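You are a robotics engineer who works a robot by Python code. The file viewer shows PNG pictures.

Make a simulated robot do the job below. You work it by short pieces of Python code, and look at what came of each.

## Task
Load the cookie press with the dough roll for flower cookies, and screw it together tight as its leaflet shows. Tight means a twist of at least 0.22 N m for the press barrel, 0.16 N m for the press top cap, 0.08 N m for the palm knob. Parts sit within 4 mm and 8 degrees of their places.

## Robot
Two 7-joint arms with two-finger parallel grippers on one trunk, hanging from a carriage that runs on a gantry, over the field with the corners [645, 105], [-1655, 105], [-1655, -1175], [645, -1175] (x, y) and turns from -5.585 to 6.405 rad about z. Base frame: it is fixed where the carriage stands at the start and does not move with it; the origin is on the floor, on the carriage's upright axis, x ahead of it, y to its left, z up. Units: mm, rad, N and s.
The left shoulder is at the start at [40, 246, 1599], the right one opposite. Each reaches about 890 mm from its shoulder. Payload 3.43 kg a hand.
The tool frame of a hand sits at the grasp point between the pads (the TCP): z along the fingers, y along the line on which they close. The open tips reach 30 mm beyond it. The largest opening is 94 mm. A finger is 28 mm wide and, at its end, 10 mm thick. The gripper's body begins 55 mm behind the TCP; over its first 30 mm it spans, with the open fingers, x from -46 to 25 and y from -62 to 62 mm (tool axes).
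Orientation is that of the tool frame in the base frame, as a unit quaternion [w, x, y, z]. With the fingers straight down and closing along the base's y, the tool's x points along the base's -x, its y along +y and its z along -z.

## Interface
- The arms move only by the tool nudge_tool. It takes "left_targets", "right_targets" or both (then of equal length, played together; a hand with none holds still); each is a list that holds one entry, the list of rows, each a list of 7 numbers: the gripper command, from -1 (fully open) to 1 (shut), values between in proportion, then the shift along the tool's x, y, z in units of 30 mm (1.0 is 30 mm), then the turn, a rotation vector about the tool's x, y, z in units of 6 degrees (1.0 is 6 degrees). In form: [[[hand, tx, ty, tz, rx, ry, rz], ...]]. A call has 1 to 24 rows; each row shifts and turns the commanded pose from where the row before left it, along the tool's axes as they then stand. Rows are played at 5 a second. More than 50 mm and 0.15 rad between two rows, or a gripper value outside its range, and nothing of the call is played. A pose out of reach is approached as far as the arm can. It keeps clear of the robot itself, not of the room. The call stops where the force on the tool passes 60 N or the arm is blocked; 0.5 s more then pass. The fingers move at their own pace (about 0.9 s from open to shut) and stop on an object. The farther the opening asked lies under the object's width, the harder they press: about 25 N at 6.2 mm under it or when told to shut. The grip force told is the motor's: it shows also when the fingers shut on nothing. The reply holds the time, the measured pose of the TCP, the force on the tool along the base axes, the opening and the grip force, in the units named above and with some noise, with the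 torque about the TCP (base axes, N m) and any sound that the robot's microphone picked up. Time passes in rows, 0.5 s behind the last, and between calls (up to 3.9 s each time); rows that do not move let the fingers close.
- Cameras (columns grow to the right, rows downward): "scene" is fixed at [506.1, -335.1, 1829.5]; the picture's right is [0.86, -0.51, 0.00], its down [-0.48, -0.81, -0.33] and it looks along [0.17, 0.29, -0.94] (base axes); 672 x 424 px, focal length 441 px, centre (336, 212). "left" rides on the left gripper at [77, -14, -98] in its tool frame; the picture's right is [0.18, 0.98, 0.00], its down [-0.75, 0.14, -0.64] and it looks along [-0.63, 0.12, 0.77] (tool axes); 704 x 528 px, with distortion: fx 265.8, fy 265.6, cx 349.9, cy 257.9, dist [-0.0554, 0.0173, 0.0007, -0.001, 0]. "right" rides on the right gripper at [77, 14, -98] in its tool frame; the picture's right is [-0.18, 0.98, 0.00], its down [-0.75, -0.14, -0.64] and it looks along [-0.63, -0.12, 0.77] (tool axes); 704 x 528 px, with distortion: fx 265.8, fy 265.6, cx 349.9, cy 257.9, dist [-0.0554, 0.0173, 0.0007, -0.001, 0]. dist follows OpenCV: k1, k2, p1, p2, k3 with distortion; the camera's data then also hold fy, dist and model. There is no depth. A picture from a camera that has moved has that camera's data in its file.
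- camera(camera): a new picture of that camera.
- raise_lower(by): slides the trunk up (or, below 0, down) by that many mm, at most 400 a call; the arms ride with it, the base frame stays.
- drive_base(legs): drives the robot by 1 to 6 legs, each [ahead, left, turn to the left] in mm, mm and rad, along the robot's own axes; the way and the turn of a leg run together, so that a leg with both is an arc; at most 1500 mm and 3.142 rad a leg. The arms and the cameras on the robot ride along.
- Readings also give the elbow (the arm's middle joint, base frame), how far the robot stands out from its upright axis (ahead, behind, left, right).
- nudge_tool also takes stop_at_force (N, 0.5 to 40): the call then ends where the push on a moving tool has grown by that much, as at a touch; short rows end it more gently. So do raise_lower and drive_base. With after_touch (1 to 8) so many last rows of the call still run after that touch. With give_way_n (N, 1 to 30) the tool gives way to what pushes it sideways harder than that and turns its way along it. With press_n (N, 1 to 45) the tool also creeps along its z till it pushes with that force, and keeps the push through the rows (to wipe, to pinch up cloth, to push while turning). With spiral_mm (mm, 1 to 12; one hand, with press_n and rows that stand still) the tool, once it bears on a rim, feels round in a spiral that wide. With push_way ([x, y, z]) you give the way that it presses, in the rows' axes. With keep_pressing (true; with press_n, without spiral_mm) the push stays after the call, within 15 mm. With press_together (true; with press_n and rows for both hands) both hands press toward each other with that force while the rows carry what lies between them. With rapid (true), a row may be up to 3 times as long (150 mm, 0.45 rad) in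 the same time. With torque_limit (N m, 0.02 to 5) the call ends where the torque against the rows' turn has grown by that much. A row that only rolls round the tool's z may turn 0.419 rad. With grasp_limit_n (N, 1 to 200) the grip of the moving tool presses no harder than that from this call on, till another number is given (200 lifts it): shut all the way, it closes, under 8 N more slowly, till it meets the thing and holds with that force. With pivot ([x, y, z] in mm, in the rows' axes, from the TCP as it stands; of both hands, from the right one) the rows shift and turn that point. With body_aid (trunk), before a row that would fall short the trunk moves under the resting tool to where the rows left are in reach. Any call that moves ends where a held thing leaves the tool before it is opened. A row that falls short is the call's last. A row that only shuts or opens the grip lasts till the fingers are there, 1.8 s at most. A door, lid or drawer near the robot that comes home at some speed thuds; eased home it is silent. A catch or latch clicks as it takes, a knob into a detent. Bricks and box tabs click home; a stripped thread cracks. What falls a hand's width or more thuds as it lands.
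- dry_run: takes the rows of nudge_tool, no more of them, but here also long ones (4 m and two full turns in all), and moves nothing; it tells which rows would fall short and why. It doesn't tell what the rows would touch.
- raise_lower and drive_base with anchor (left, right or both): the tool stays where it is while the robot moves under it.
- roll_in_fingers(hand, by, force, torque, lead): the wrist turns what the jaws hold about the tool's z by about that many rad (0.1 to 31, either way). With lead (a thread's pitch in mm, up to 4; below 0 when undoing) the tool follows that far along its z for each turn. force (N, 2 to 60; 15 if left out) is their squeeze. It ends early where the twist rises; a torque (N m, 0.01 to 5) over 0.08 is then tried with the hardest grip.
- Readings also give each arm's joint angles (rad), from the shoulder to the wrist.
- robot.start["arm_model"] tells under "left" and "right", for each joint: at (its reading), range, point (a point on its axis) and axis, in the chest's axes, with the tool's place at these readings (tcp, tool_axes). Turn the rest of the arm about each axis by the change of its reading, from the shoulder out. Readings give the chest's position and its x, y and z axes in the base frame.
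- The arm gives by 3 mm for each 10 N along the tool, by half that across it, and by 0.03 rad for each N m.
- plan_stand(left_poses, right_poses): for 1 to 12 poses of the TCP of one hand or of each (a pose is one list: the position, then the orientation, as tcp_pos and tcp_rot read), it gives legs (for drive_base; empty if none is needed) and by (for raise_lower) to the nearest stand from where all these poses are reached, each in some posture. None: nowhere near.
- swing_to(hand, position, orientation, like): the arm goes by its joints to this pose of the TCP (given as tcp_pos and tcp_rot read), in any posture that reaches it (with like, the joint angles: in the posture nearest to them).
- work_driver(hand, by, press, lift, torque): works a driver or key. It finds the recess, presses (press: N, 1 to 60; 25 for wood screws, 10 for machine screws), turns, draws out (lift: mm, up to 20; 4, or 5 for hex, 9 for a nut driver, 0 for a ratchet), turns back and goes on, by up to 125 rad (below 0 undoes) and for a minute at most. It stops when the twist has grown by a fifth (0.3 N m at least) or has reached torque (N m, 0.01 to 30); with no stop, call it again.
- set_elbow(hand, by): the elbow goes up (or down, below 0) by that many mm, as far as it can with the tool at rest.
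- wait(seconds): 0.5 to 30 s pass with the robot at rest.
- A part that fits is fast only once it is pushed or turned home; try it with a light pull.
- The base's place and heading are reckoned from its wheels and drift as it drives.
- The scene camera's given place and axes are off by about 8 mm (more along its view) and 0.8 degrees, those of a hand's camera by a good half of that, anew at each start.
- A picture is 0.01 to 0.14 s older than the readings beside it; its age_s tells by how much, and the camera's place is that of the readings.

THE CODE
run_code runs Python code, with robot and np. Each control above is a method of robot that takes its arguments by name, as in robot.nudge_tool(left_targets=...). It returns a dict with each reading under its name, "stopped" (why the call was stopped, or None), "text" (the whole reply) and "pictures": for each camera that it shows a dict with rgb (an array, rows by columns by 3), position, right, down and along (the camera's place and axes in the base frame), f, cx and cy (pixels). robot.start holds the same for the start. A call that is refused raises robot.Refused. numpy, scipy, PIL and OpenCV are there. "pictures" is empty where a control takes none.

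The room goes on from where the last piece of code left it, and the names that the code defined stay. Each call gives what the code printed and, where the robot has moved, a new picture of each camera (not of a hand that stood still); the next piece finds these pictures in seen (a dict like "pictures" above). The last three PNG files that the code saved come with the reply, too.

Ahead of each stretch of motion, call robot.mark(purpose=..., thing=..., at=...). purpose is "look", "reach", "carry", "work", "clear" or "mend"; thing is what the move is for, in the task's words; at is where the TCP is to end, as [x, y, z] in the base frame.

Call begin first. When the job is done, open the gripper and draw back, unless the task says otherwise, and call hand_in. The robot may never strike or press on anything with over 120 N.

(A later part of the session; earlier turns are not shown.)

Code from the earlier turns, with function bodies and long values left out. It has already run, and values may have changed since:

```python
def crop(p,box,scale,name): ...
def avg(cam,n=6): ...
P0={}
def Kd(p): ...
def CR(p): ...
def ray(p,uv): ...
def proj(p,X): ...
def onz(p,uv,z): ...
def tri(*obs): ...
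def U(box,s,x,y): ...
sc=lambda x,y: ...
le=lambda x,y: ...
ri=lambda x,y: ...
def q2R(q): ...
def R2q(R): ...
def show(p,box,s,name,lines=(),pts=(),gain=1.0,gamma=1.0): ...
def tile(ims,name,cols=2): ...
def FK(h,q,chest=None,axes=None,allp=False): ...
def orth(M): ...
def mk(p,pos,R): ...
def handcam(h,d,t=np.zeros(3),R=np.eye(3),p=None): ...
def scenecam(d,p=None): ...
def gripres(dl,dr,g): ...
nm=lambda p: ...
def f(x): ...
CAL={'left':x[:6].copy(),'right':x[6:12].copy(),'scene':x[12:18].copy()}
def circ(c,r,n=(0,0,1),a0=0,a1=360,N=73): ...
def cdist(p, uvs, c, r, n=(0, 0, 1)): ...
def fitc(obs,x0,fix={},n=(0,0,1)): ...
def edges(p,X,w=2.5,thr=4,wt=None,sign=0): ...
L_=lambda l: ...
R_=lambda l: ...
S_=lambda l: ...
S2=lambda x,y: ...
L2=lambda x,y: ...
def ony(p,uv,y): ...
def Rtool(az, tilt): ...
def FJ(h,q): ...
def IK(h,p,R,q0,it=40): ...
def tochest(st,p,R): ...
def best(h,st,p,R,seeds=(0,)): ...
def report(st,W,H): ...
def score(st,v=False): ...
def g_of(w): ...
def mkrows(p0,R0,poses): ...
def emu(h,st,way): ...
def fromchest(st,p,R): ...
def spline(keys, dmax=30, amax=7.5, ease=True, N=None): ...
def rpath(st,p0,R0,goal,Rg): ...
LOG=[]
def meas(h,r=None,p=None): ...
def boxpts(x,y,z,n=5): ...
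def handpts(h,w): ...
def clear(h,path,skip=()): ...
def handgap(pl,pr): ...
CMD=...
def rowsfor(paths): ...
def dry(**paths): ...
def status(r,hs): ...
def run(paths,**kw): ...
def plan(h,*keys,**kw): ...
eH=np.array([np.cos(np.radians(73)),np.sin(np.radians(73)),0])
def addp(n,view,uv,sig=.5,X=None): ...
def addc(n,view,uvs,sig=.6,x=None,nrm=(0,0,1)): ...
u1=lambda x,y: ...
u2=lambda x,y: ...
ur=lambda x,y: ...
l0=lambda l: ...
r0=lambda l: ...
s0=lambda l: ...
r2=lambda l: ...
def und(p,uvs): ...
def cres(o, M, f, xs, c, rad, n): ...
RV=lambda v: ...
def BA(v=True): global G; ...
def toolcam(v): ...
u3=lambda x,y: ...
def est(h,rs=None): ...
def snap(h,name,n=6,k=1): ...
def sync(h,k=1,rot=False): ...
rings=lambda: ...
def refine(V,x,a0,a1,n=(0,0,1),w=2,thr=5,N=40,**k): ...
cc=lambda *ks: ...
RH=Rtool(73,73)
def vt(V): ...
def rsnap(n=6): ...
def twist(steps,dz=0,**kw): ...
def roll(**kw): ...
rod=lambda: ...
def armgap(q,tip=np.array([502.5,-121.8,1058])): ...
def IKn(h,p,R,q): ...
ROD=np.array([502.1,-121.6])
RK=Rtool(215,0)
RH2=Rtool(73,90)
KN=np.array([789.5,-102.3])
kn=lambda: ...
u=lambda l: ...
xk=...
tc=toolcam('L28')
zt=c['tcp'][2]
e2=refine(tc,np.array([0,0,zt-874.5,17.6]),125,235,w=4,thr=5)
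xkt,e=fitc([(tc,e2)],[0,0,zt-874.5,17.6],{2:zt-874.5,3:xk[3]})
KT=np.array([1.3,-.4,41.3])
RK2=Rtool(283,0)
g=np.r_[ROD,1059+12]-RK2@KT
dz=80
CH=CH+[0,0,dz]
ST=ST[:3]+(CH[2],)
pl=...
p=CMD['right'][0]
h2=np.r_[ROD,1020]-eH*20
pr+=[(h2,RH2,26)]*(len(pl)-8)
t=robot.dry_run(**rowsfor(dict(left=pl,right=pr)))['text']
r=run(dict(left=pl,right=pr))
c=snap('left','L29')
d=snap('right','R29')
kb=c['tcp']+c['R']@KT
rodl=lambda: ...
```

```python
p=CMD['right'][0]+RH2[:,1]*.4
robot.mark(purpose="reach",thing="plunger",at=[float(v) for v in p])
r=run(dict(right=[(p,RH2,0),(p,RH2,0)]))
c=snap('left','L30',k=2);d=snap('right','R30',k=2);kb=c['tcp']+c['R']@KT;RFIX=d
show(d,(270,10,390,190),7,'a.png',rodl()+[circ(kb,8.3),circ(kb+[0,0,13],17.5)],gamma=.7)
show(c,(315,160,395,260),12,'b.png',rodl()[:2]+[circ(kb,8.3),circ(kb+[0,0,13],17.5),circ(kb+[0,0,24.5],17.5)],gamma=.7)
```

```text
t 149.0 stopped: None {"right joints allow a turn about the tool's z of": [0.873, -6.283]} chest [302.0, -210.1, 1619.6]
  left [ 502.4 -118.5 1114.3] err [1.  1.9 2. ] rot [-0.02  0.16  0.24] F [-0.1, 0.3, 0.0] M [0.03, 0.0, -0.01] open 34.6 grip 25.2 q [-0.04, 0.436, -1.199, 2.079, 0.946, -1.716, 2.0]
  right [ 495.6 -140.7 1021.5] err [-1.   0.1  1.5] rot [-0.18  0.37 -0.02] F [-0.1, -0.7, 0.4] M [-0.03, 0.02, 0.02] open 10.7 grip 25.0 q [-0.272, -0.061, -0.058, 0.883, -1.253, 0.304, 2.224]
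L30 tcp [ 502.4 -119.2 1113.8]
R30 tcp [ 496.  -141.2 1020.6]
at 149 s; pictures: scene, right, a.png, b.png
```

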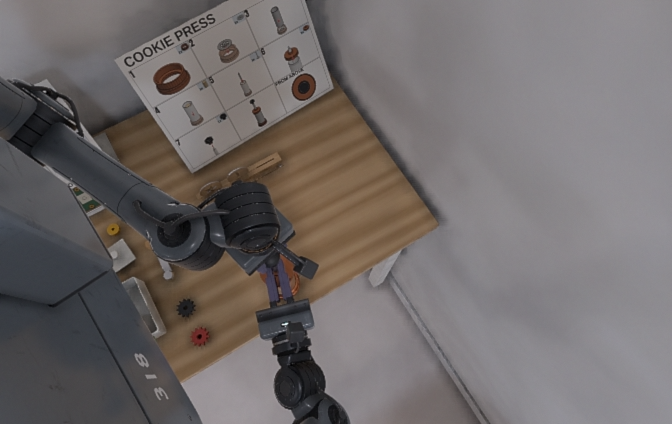

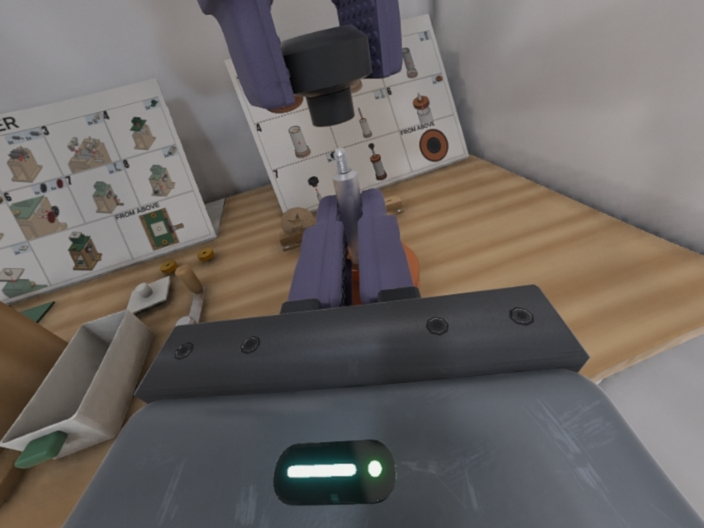

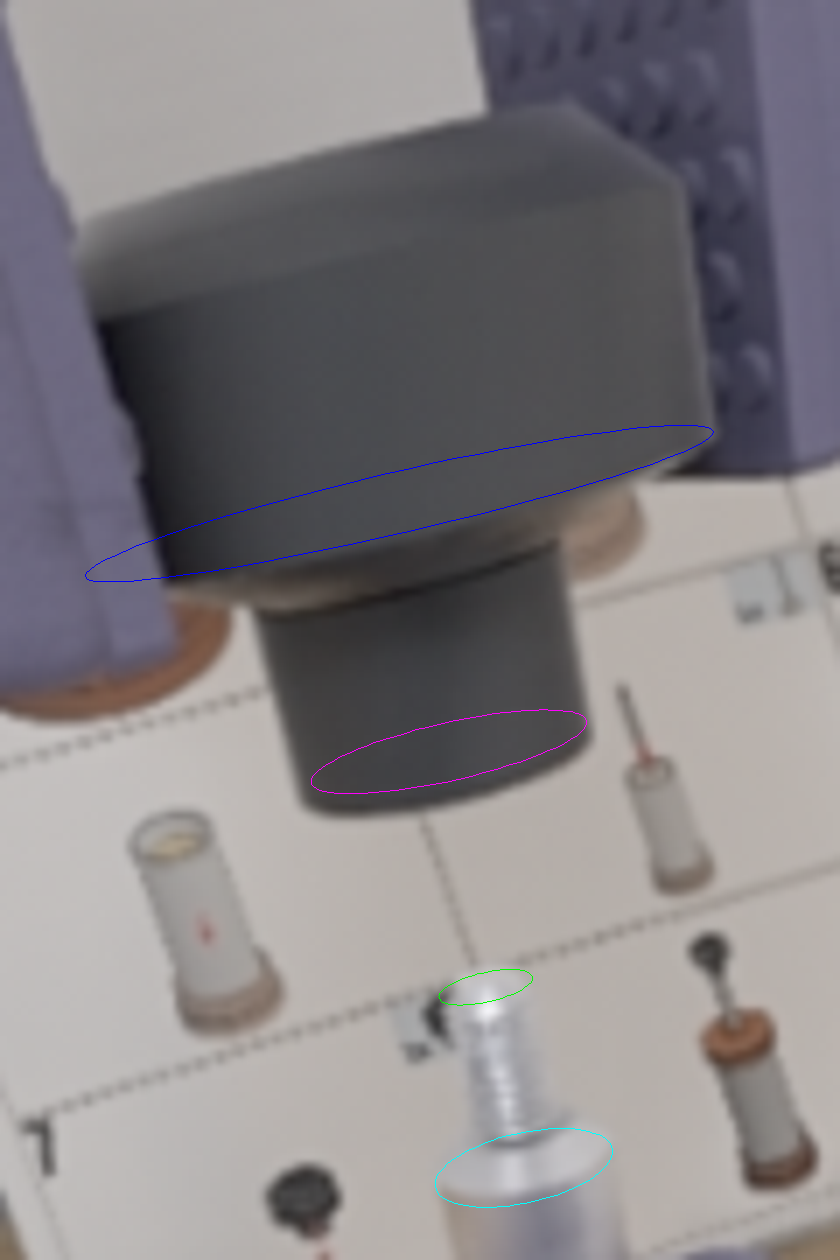

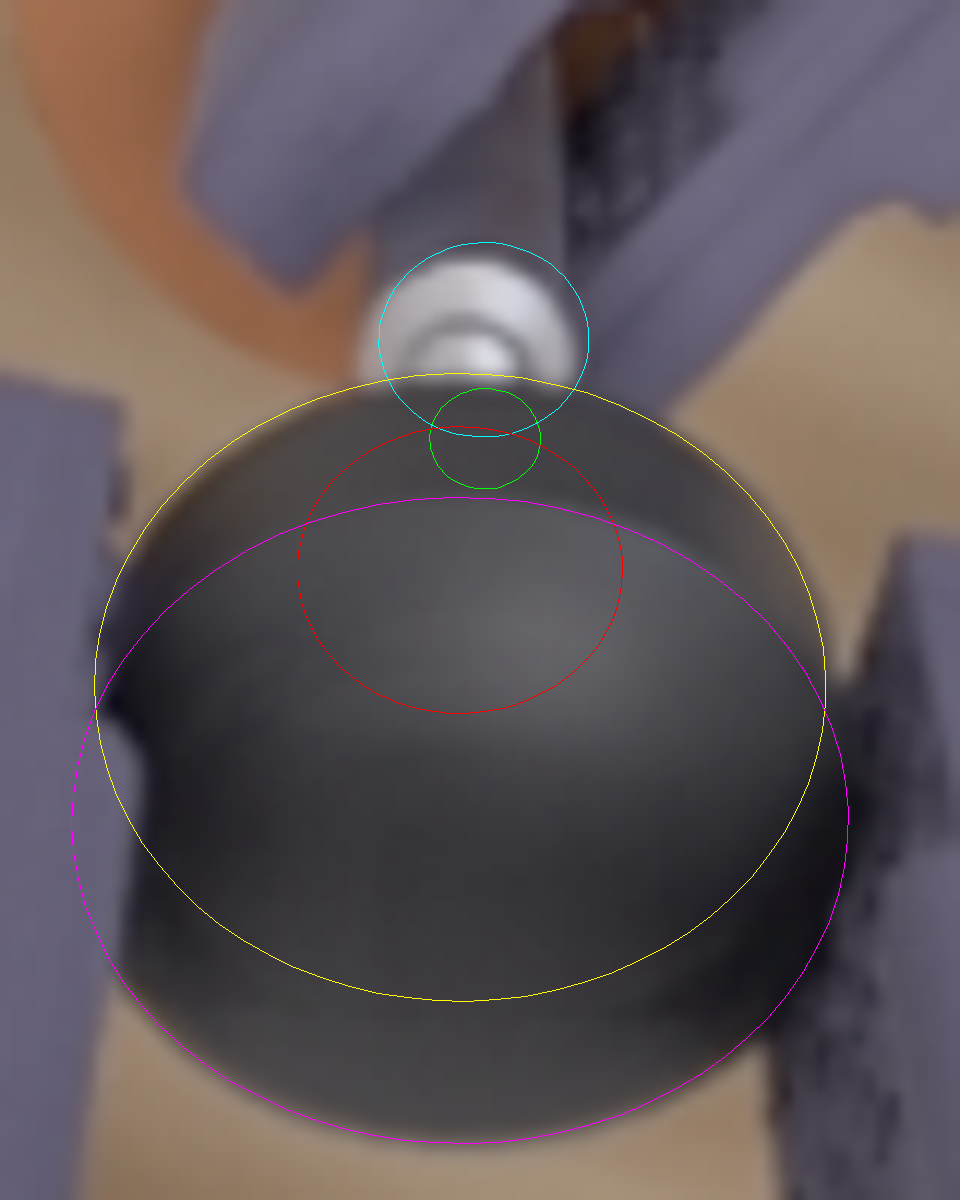

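```python
ua=lambda l:[U((270,10),7,*a) for a in l];ub=lambda l:[U((315,160),12,*a) for a in l]
shL=ub([(357,365),(372,305),(420,266),(470,257),(525,275),(565,318),(577,360)]);shR=ua([(442,1185),(470,1203),(520,1203),(580,1183),(614,1150)])
stR=ua([(303,800),(340,816),(420,810),(500,790),(560,765),(592,735)])
kL=ub([(460,381),(300,410),(190,480),(620,415),(740,490),(810,590)]);kT=ub([(130,985),(250,1095),(460,1148),(660,1105),(780,1015),(460,501),(640,530)])
s1,_=fitc([(d,shR)],[*ROD,1047,6],{1:-120.6,3:6});s2,_=fitc([(d,stR)],np.r_[kb,8.6],{1:kb[1]});print('right: shoulder',s1,'stem',s2,'kb',kb)
dzz=s2[2]-s1[2]
s3,_=fitc([(c,shL)],[*ROD,1047,6],{2:kb[2]-dzz,3:6.2});s4,_=fitc([(c,kT)],np.r_[kb+[0,0,24.5],17.6],{2:kb[2]+24.5});print('left: shoulder',s3,'knob',s4)
print('knob top rim z by right',fitc([(d,ua([(100,322),(250,282),(400,245),(560,212),(684,185)]))],np.r_[kb+[0,0,24.5],17.6],{0:s2[0],1:s2[1],3:17.6}))
print('d right',s1[:2]-s2[:2],'d left',s3[:2]-s4[:2])
```

```text
right: shoulder [ 502.6 -120.6 1046.7    6. ] stem [ 502.8 -120.4 1071.5    8.8] kb [ 503.061 -120.409 1072.504]
left: shoulder [ 502.7 -120.5 1047.7    6.2] knob [ 502.7 -120.4 1097.    17.6]
knob top rim z by right (array([ 502.8, -120.4, 1096.2,   17.6]), 0.23)
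d right [-0.2 -0.2] d left [ 0.  -0.1]
at 149 s; pictures: none, as the robot has not moved
```

```python
p=CMD['left'][0]+[.2,.3,0]
robot.mark(purpose="carry",thing="palm knob",at=[float(p[0]),float(p[1]),1095])
pl=[(p+[0,0,-z],RK2,0) for z in(3,7,10,12,14,16,18,20,22,24)]
r=run(dict(left=pl),stop_at_force=3.5);print(est('left')[0])
d=rsnap();c=snap('left','L31');kb=c['tcp']+c['R']@KT
show(d,(270,40,400,220),6,'a.png',[circ(s1[:3],6),circ(kb-[0,0,1],8.8)],gamma=.7)
```

```text
t 151.4 stopped: stopped in row 9 (left hand): the force on the tool changed by as much as was asked; the commanded pose now lies on the row's line, as far along as the tool got {"left joints allow a turn about the tool's z of": [6.283, -1.222], 'stopped in row 9 (left hand)': "the force on the tool changed by as much as was asked; the commanded pose now lies on the row's line, as far along as the tool got"} chest [302.0, -210.1, 1619.5]
  left [ 502.5 -118.9 1094.3] err [0.9 1.2 6. ] rot [-0.09  0.07  0.32] F [-1.0, 0.3, 0.3] M [-0.02, 0.14, -0.02] open 34.6 grip 25.1 q [-0.103, 0.393, -1.134, 2.019, 0.96, -1.658, 1.92]
  right [ 495.9 -140.8 1021.5] err [-0.7  0.   1.5] rot [-0.08  0.24 -0.02] F [-0.2, -1.0, -0.1] M [-0.01, -0.07, -0.01] open 10.7 grip 24.6 q [-0.271, -0.059, -0.058, 0.881, -1.253, 0.304, 2.222]
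[ 502.637 -119.156 1094.274]
L31 tcp [ 502.6 -119.2 1094.3]
at 151 s; pictures: scene, right, left, a.png
```

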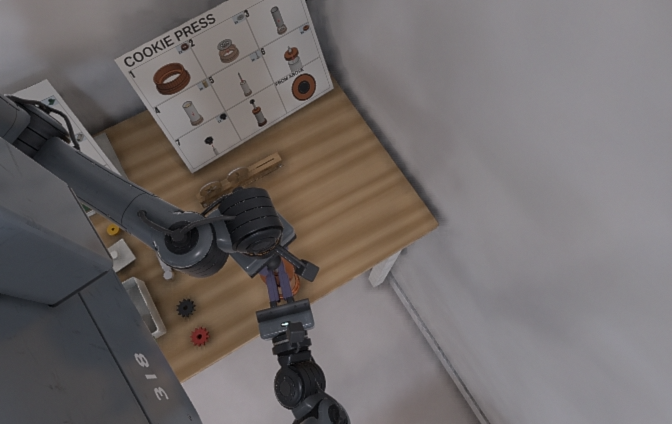

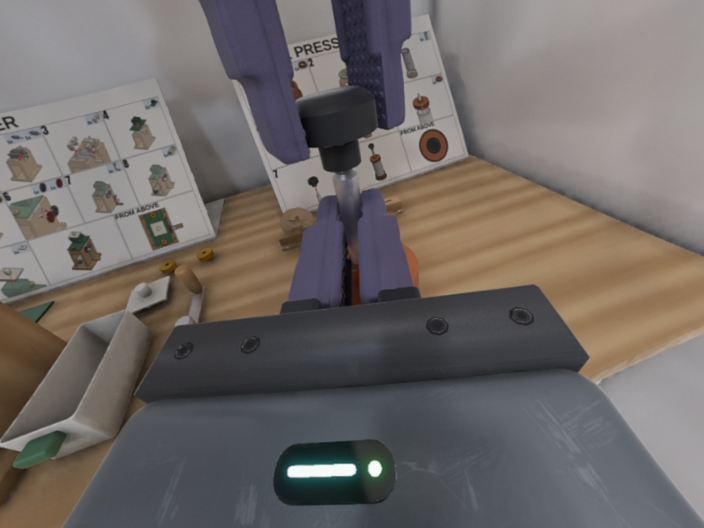

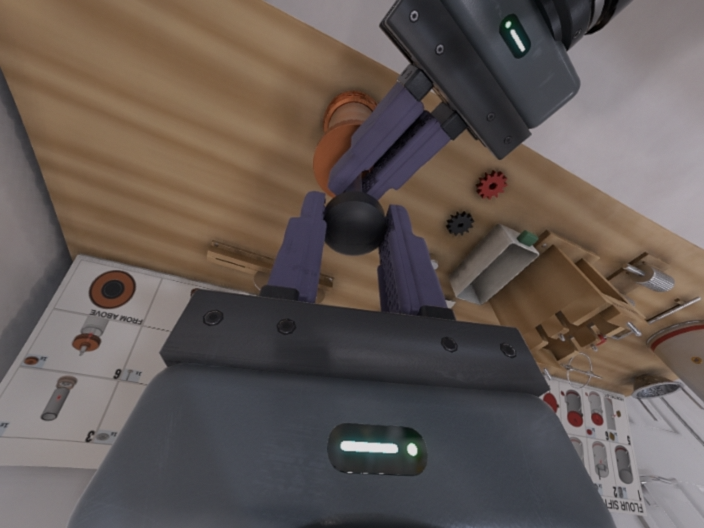

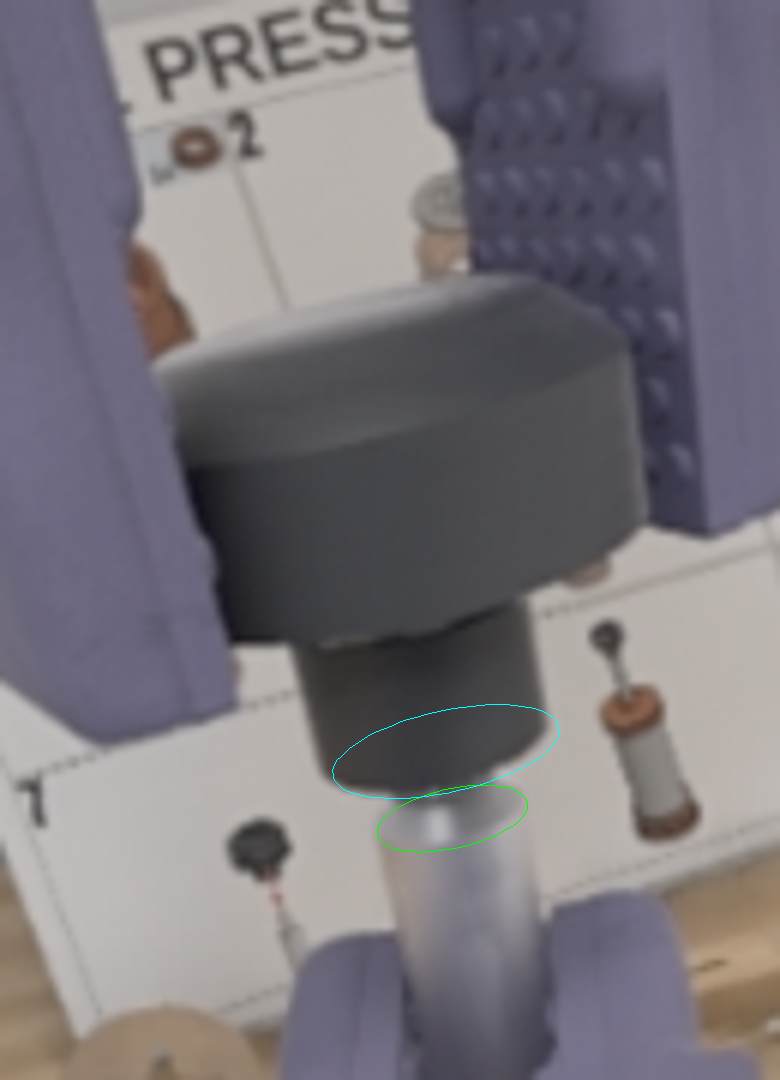

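```python
sync('left');p,R,w=CMD['left'];steps=[0,0,.1,.22]+[.33]*17+[.2,.1]
t=robot.dry_run(**rowsfor(dict(left=[(p,R@RV([0,0,x]),0) for x in np.cumsum(steps)])))['text'];print(t);assert t.startswith('every')
robot.mark(purpose="work",thing="palm knob",at=[502.7,-120.4,1091])
r=twist(steps,press_n=4,torque_limit=.12,pivot=[1.1,-.2,30])
d=rsnap();c=snap('left','L32');kb=c['tcp']+c['R']@KT
show(d,(270,40,400,220),6,'a.png',[circ(s1[:3],6),circ(kb-[0,0,1],8.8)],gamma=.7)
```

```text
every row is in reach
t 156.4 stopped: None {"left joints allow a turn about the tool's z of": [0.0, -6.283]} chest [302.1, -210.1, 1619.6]
  left [ 502.1 -120.2 1094.6] err [-0.5 -1.   0.3] rot [0.   0.   0.05] F [0.5, 0.3, 5.8] M [-0.12, 0.17, -0.01] open 34.6 grip 24.9 q [-0.394, -0.063, -0.271, 1.96, -1.424, -1.731, -2.873]
  right [ 495.8 -141.  1021.3] err [-0.8 -0.2  1.3] rot [-0.1   0.13 -0.14] F [-0.5, -0.7, 0.3] M [0.1, -0.14, -0.03] open 10.7 grip 25.3 q [-0.269, -0.059, -0.059, 0.876, -1.255, 0.309, 2.218]
tcp [ 502.2 -120.5 1094. ] az -73.9 z axis [-0.001 -0.    -1.   ] dq7 -4.79
L32 tcp [ 502.2 -120.5 1094. ]
at 156 s; pictures: scene, right, a.png
```

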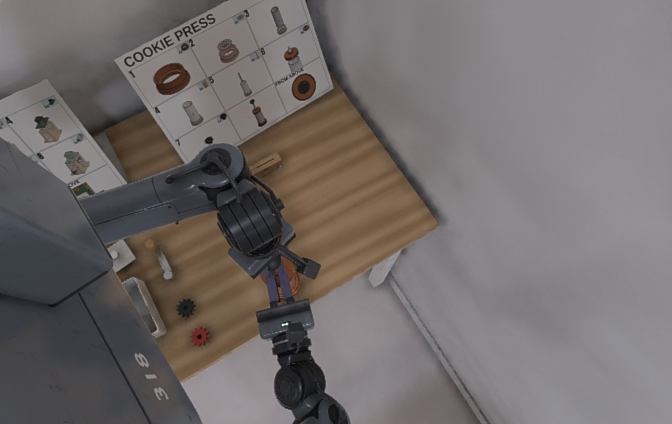

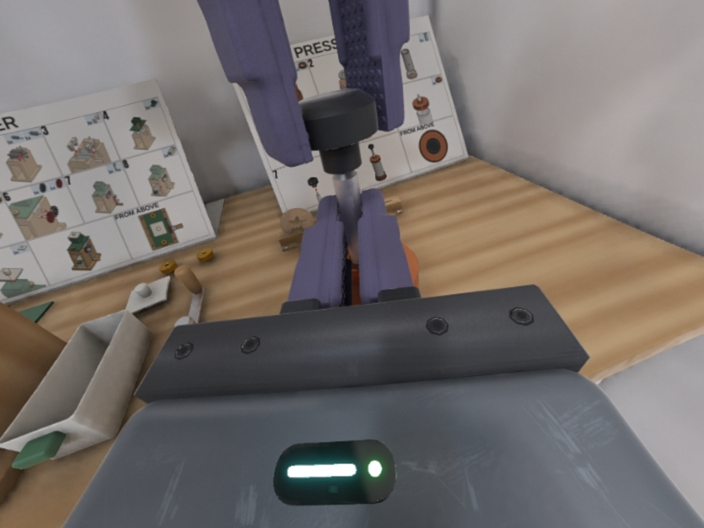

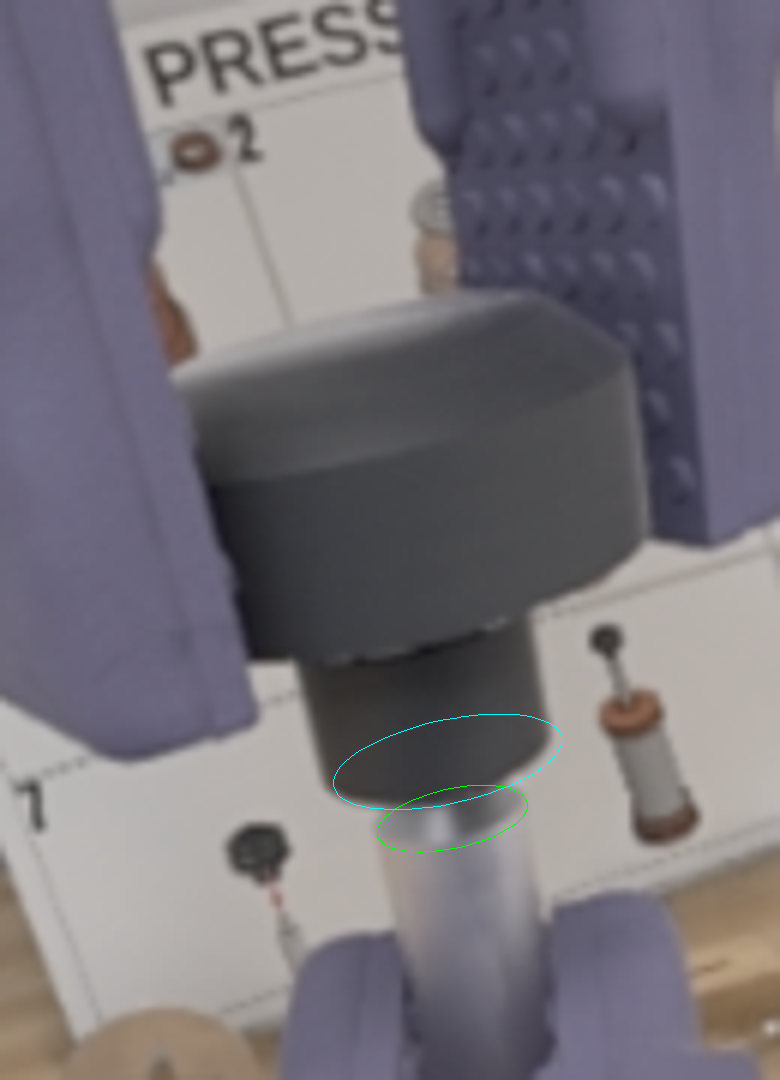

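```python
p,R,w=CMD['left'];p2=p+R@[1.1,0,-.6]
pl=[(p,R,47),(p2,R,47)]+[(p2,R@RV([0,0,-x]),47) for x in np.cumsum([.2]+[.4]*10+[.2])]
r=run(dict(left=pl))
r=roll(by=16,force=15,torque=.135,lead=1)
d=rsnap();c=snap('left','L33')
show(d,(270,40,400,220),6,'a.png',[circ(s1[:3],6),circ(kb-[0,0,1],8.8)],gamma=.7)
```

```text
t 160.3 stopped: None {"left joints allow a turn about the tool's z of": [4.538, -3.142]} chest [302.0, -210.1, 1619.9]
  left [ 502.7 -118.7 1093.2] err [ 0.2  2.9 -1.4] rot [-0.1  -0.27  0.3 ] F [0.5, 0.7, 0.4] M [-0.03, 0.0, -0.01] open 46.4 grip 0.1 q [-0.253, 0.368, -0.904, 2.054, 0.4, -1.613, 0.44]
  right [ 495.9 -140.8 1021.5] err [-0.7  0.   1.5] rot [-0.18  0.37 -0.02] F [1.0, -0.8, 1.5] M [-0.01, -0.02, 0.01] open 10.7 grip 24.7 q [-0.271, -0.059, -0.058, 0.88, -1.253, 0.305, 2.224]
t 192.8 stopped: the twist at the wrist rose to the torque asked for {'left_mean force': [-0.38, -0.13, 0.03], 'right_mean force': [0.04, -0.02, 0.79], 'fingers rolled': 12.444, 'strokes': 6} chest [302.0, -210.1, 1619.9]
  left [ 503.3 -120.  1090.4] err [0.  0.2 0. ] rot [-0.03 -0.03 -0.04] F [0.0, 0.1, 0.9] M [0.01, 0.0, 0.0] open 53.6 grip 0.0 q [-0.382, 0.22, -0.557, 2.042, -0.541, -1.602, -1.009]
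  right [ 496.  -140.8 1021.5] err [-0.6  0.   1.5] rot [-0.18  0.37 -0.02] F [-0.1, -0.8, 0.7] M [-0.01, 0.01, -0.01] open 10.7 grip 24.8 q [-0.269, -0.059, -0.058, 0.88, -1.253, 0.305, 2.224]
tcp [ 503.3 -120.2 1090.4] az 62.5 z axis [ 0.002 -0.012 -1.   ]
L33 tcp [ 503.3 -120.2 1090.4]
at 193 s; pictures: scene, right, left, a.png
```

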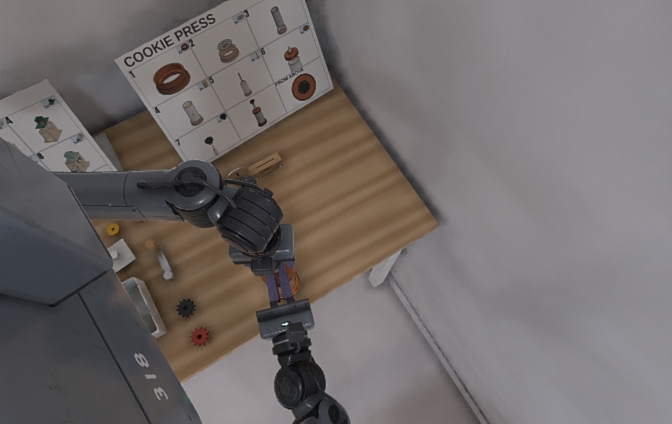

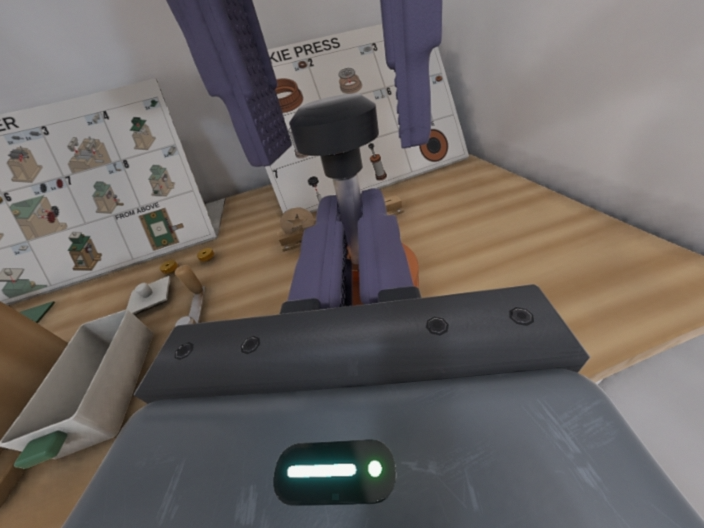

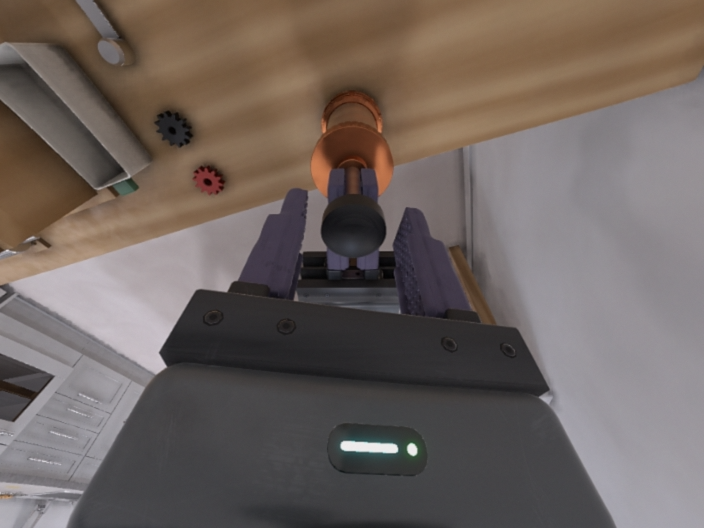

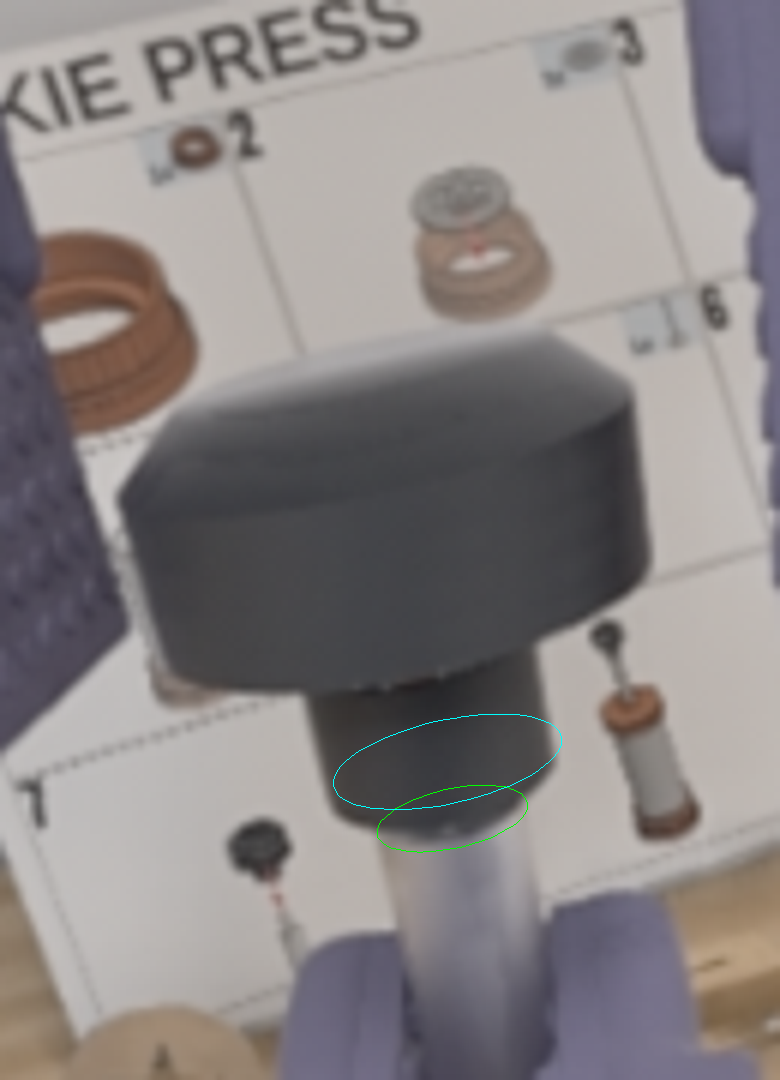

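```python
p,R,w=CMD['left'];q=CMD['right'][0]
pl=plan('left',(p+[0,0,36],R,66),(p+[25,55,62],R,80),N=9)
pr=[(q,RH2,60)]*3+spline([(q,RH2,70),(q-eH*115+[0,0,0],RH2,80)],N=6)
t=robot.dry_run(**rowsfor(dict(left=pl,right=pr)))['text'];print(t);assert t.startswith('every')
robot.mark(purpose="clear",thing="cookie press",at=[float(v) for v in pl[-1][0]])
r=run(dict(left=pl[:1],right=pr[:1])) if False else None
pr=[(q,RH2,60)]*5+pr[3:];pl=plan('left',(p+[0,0,36],R,66),(p+[25,55,62],R,80),N=len(pr))
r=run(dict(left=pl,right=pr))
d=snap('right','R34');c=snap('left','L34');pp,_=avg('scene');SC=scenecam(CAL['scene'],pp)
A=(502.4,-121.)
show(d,(240,40,480,330),4,'a.png',[circ((*A,1073.8),17.6),circ((*A,1049),8.8),circ((*A,987.5),32.8),circ((*A,973),32.8)],gain=1.2)
tile([show(P0['scene'],(130,0,450,380),2.2,None),show(SC,(130,0,450,380),2.2,None)],'b.png')
```

```text
every row is in reach
t 195.6 stopped: None {"left joints allow a turn about the tool's z of": [1.396, -1.047], "right joints allow a turn about the tool's z of": [0.698, -6.283]} chest [302.0, -210.1, 1619.8]
  left [ 527.2  -64.7 1153.7] err [-1.1  0.5  1.3] rot [ 0.03 -0.13 -0.04] F [0.1, 0.5, -0.3] M [-0.03, -0.01, -0.01] open 78.8 grip 0.2 q [-0.496, 0.019, -0.265, 2.236, -0.518, -1.772, -1.393]
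  right [ 462.7 -250.1 1021. ] err [-0.3  0.7  1. ] rot [-0.24  0.33  0.04] F [0.4, 0.5, 0.6] M [-0.04, 0.0, 0.02] open 81.0 grip 0.0 q [-0.38, 0.204, -0.188, 1.033, -1.236, 0.567, 2.335]
R34 tcp [ 462.6 -250.4 1020.8]
L34 tcp [ 527.6  -65.  1153.1]
at 196 s; pictures: scene, right, left, a.png, b.png
```

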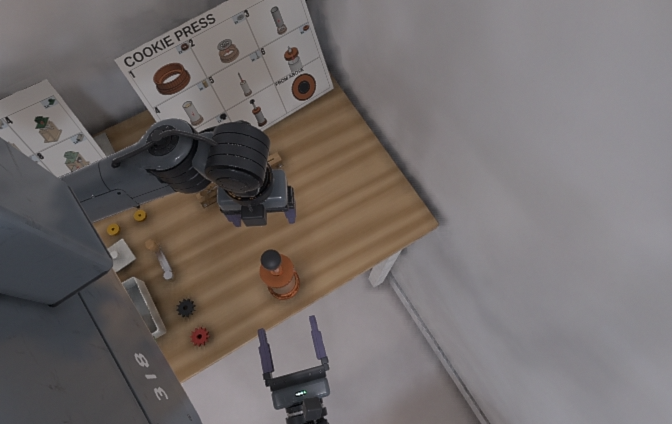

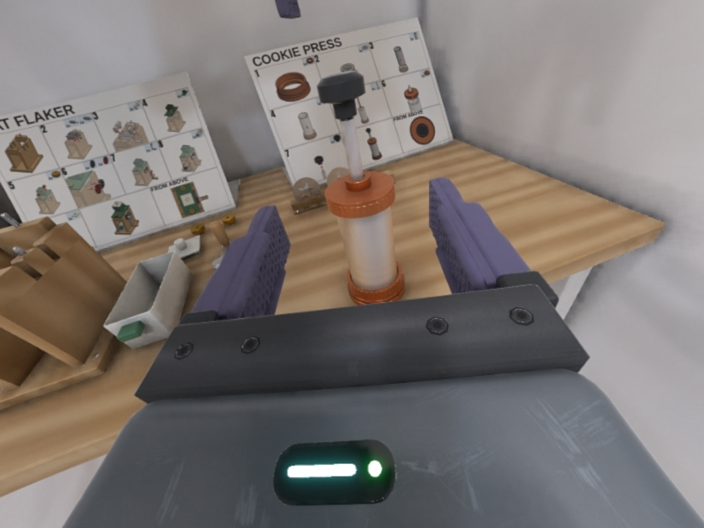

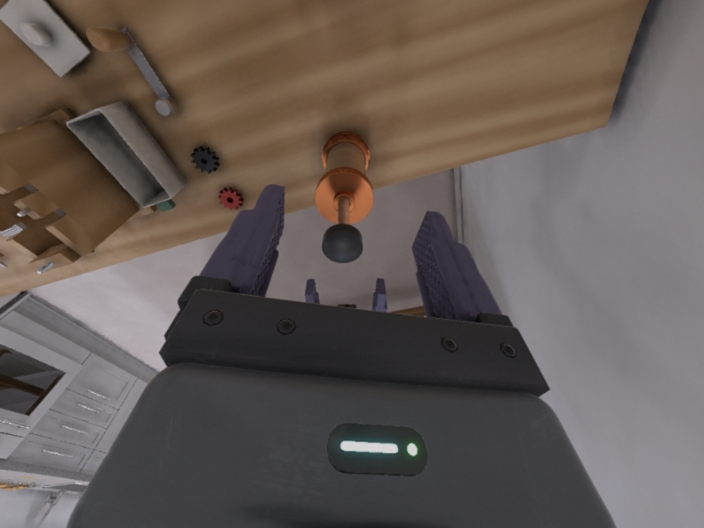

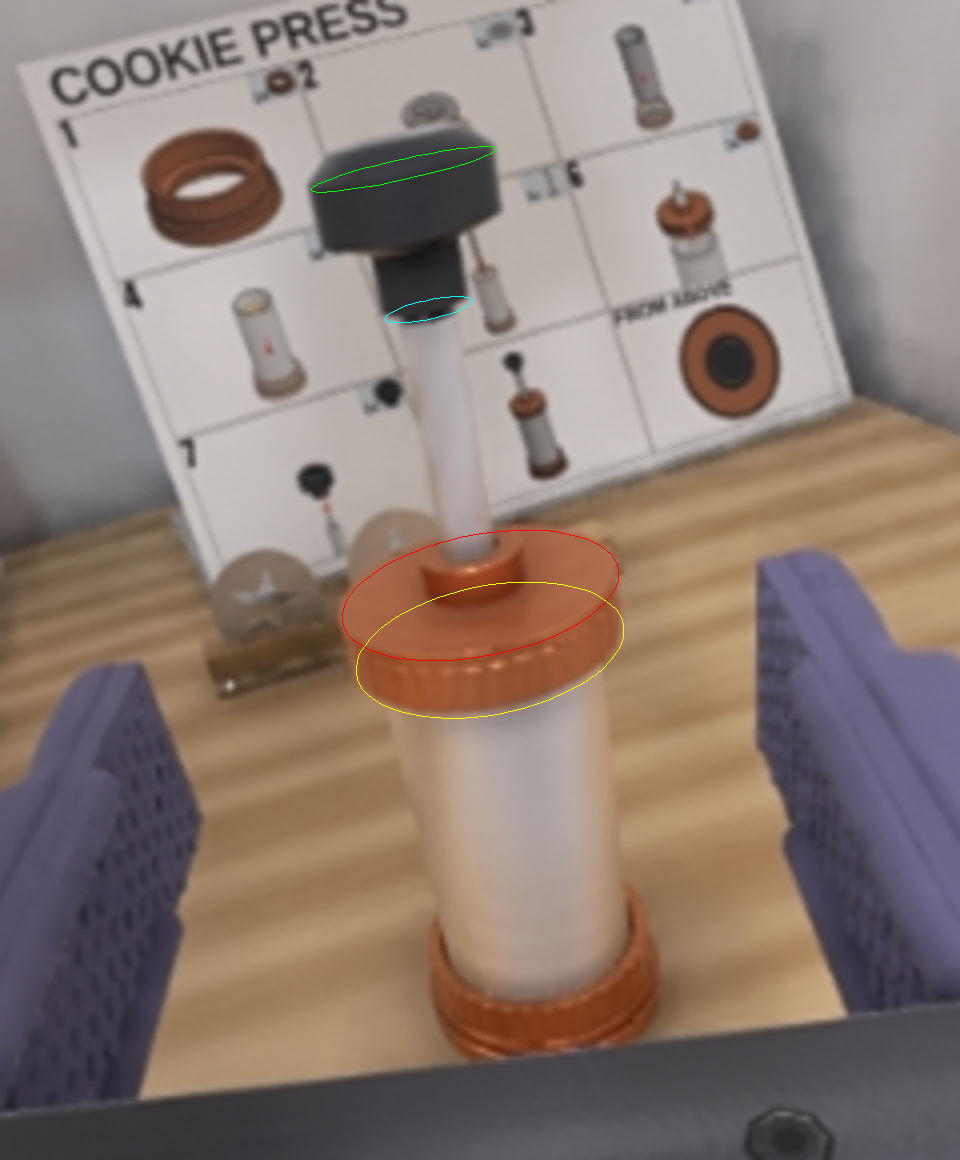

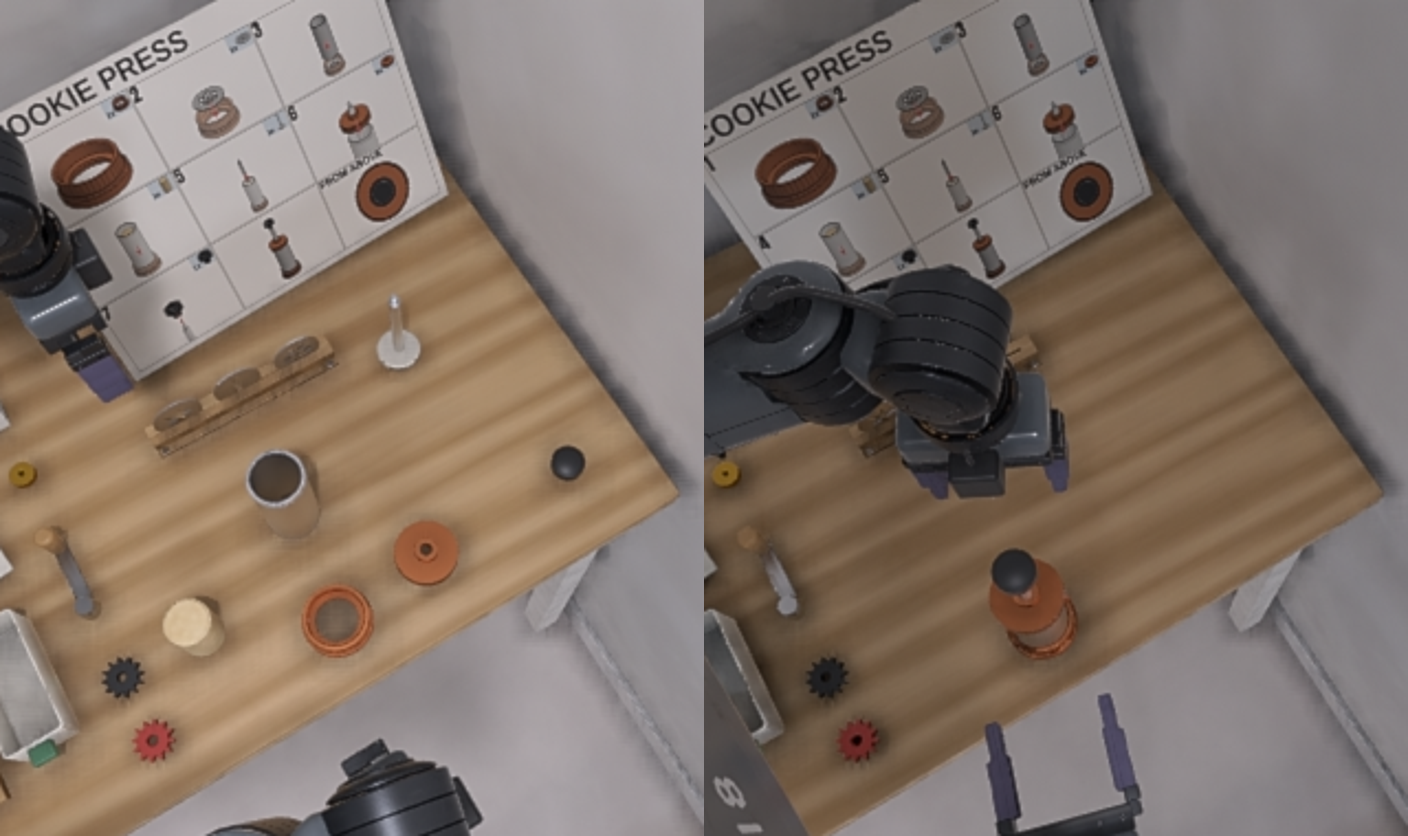

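Request:
hand_in()

```text
Handed in.
```

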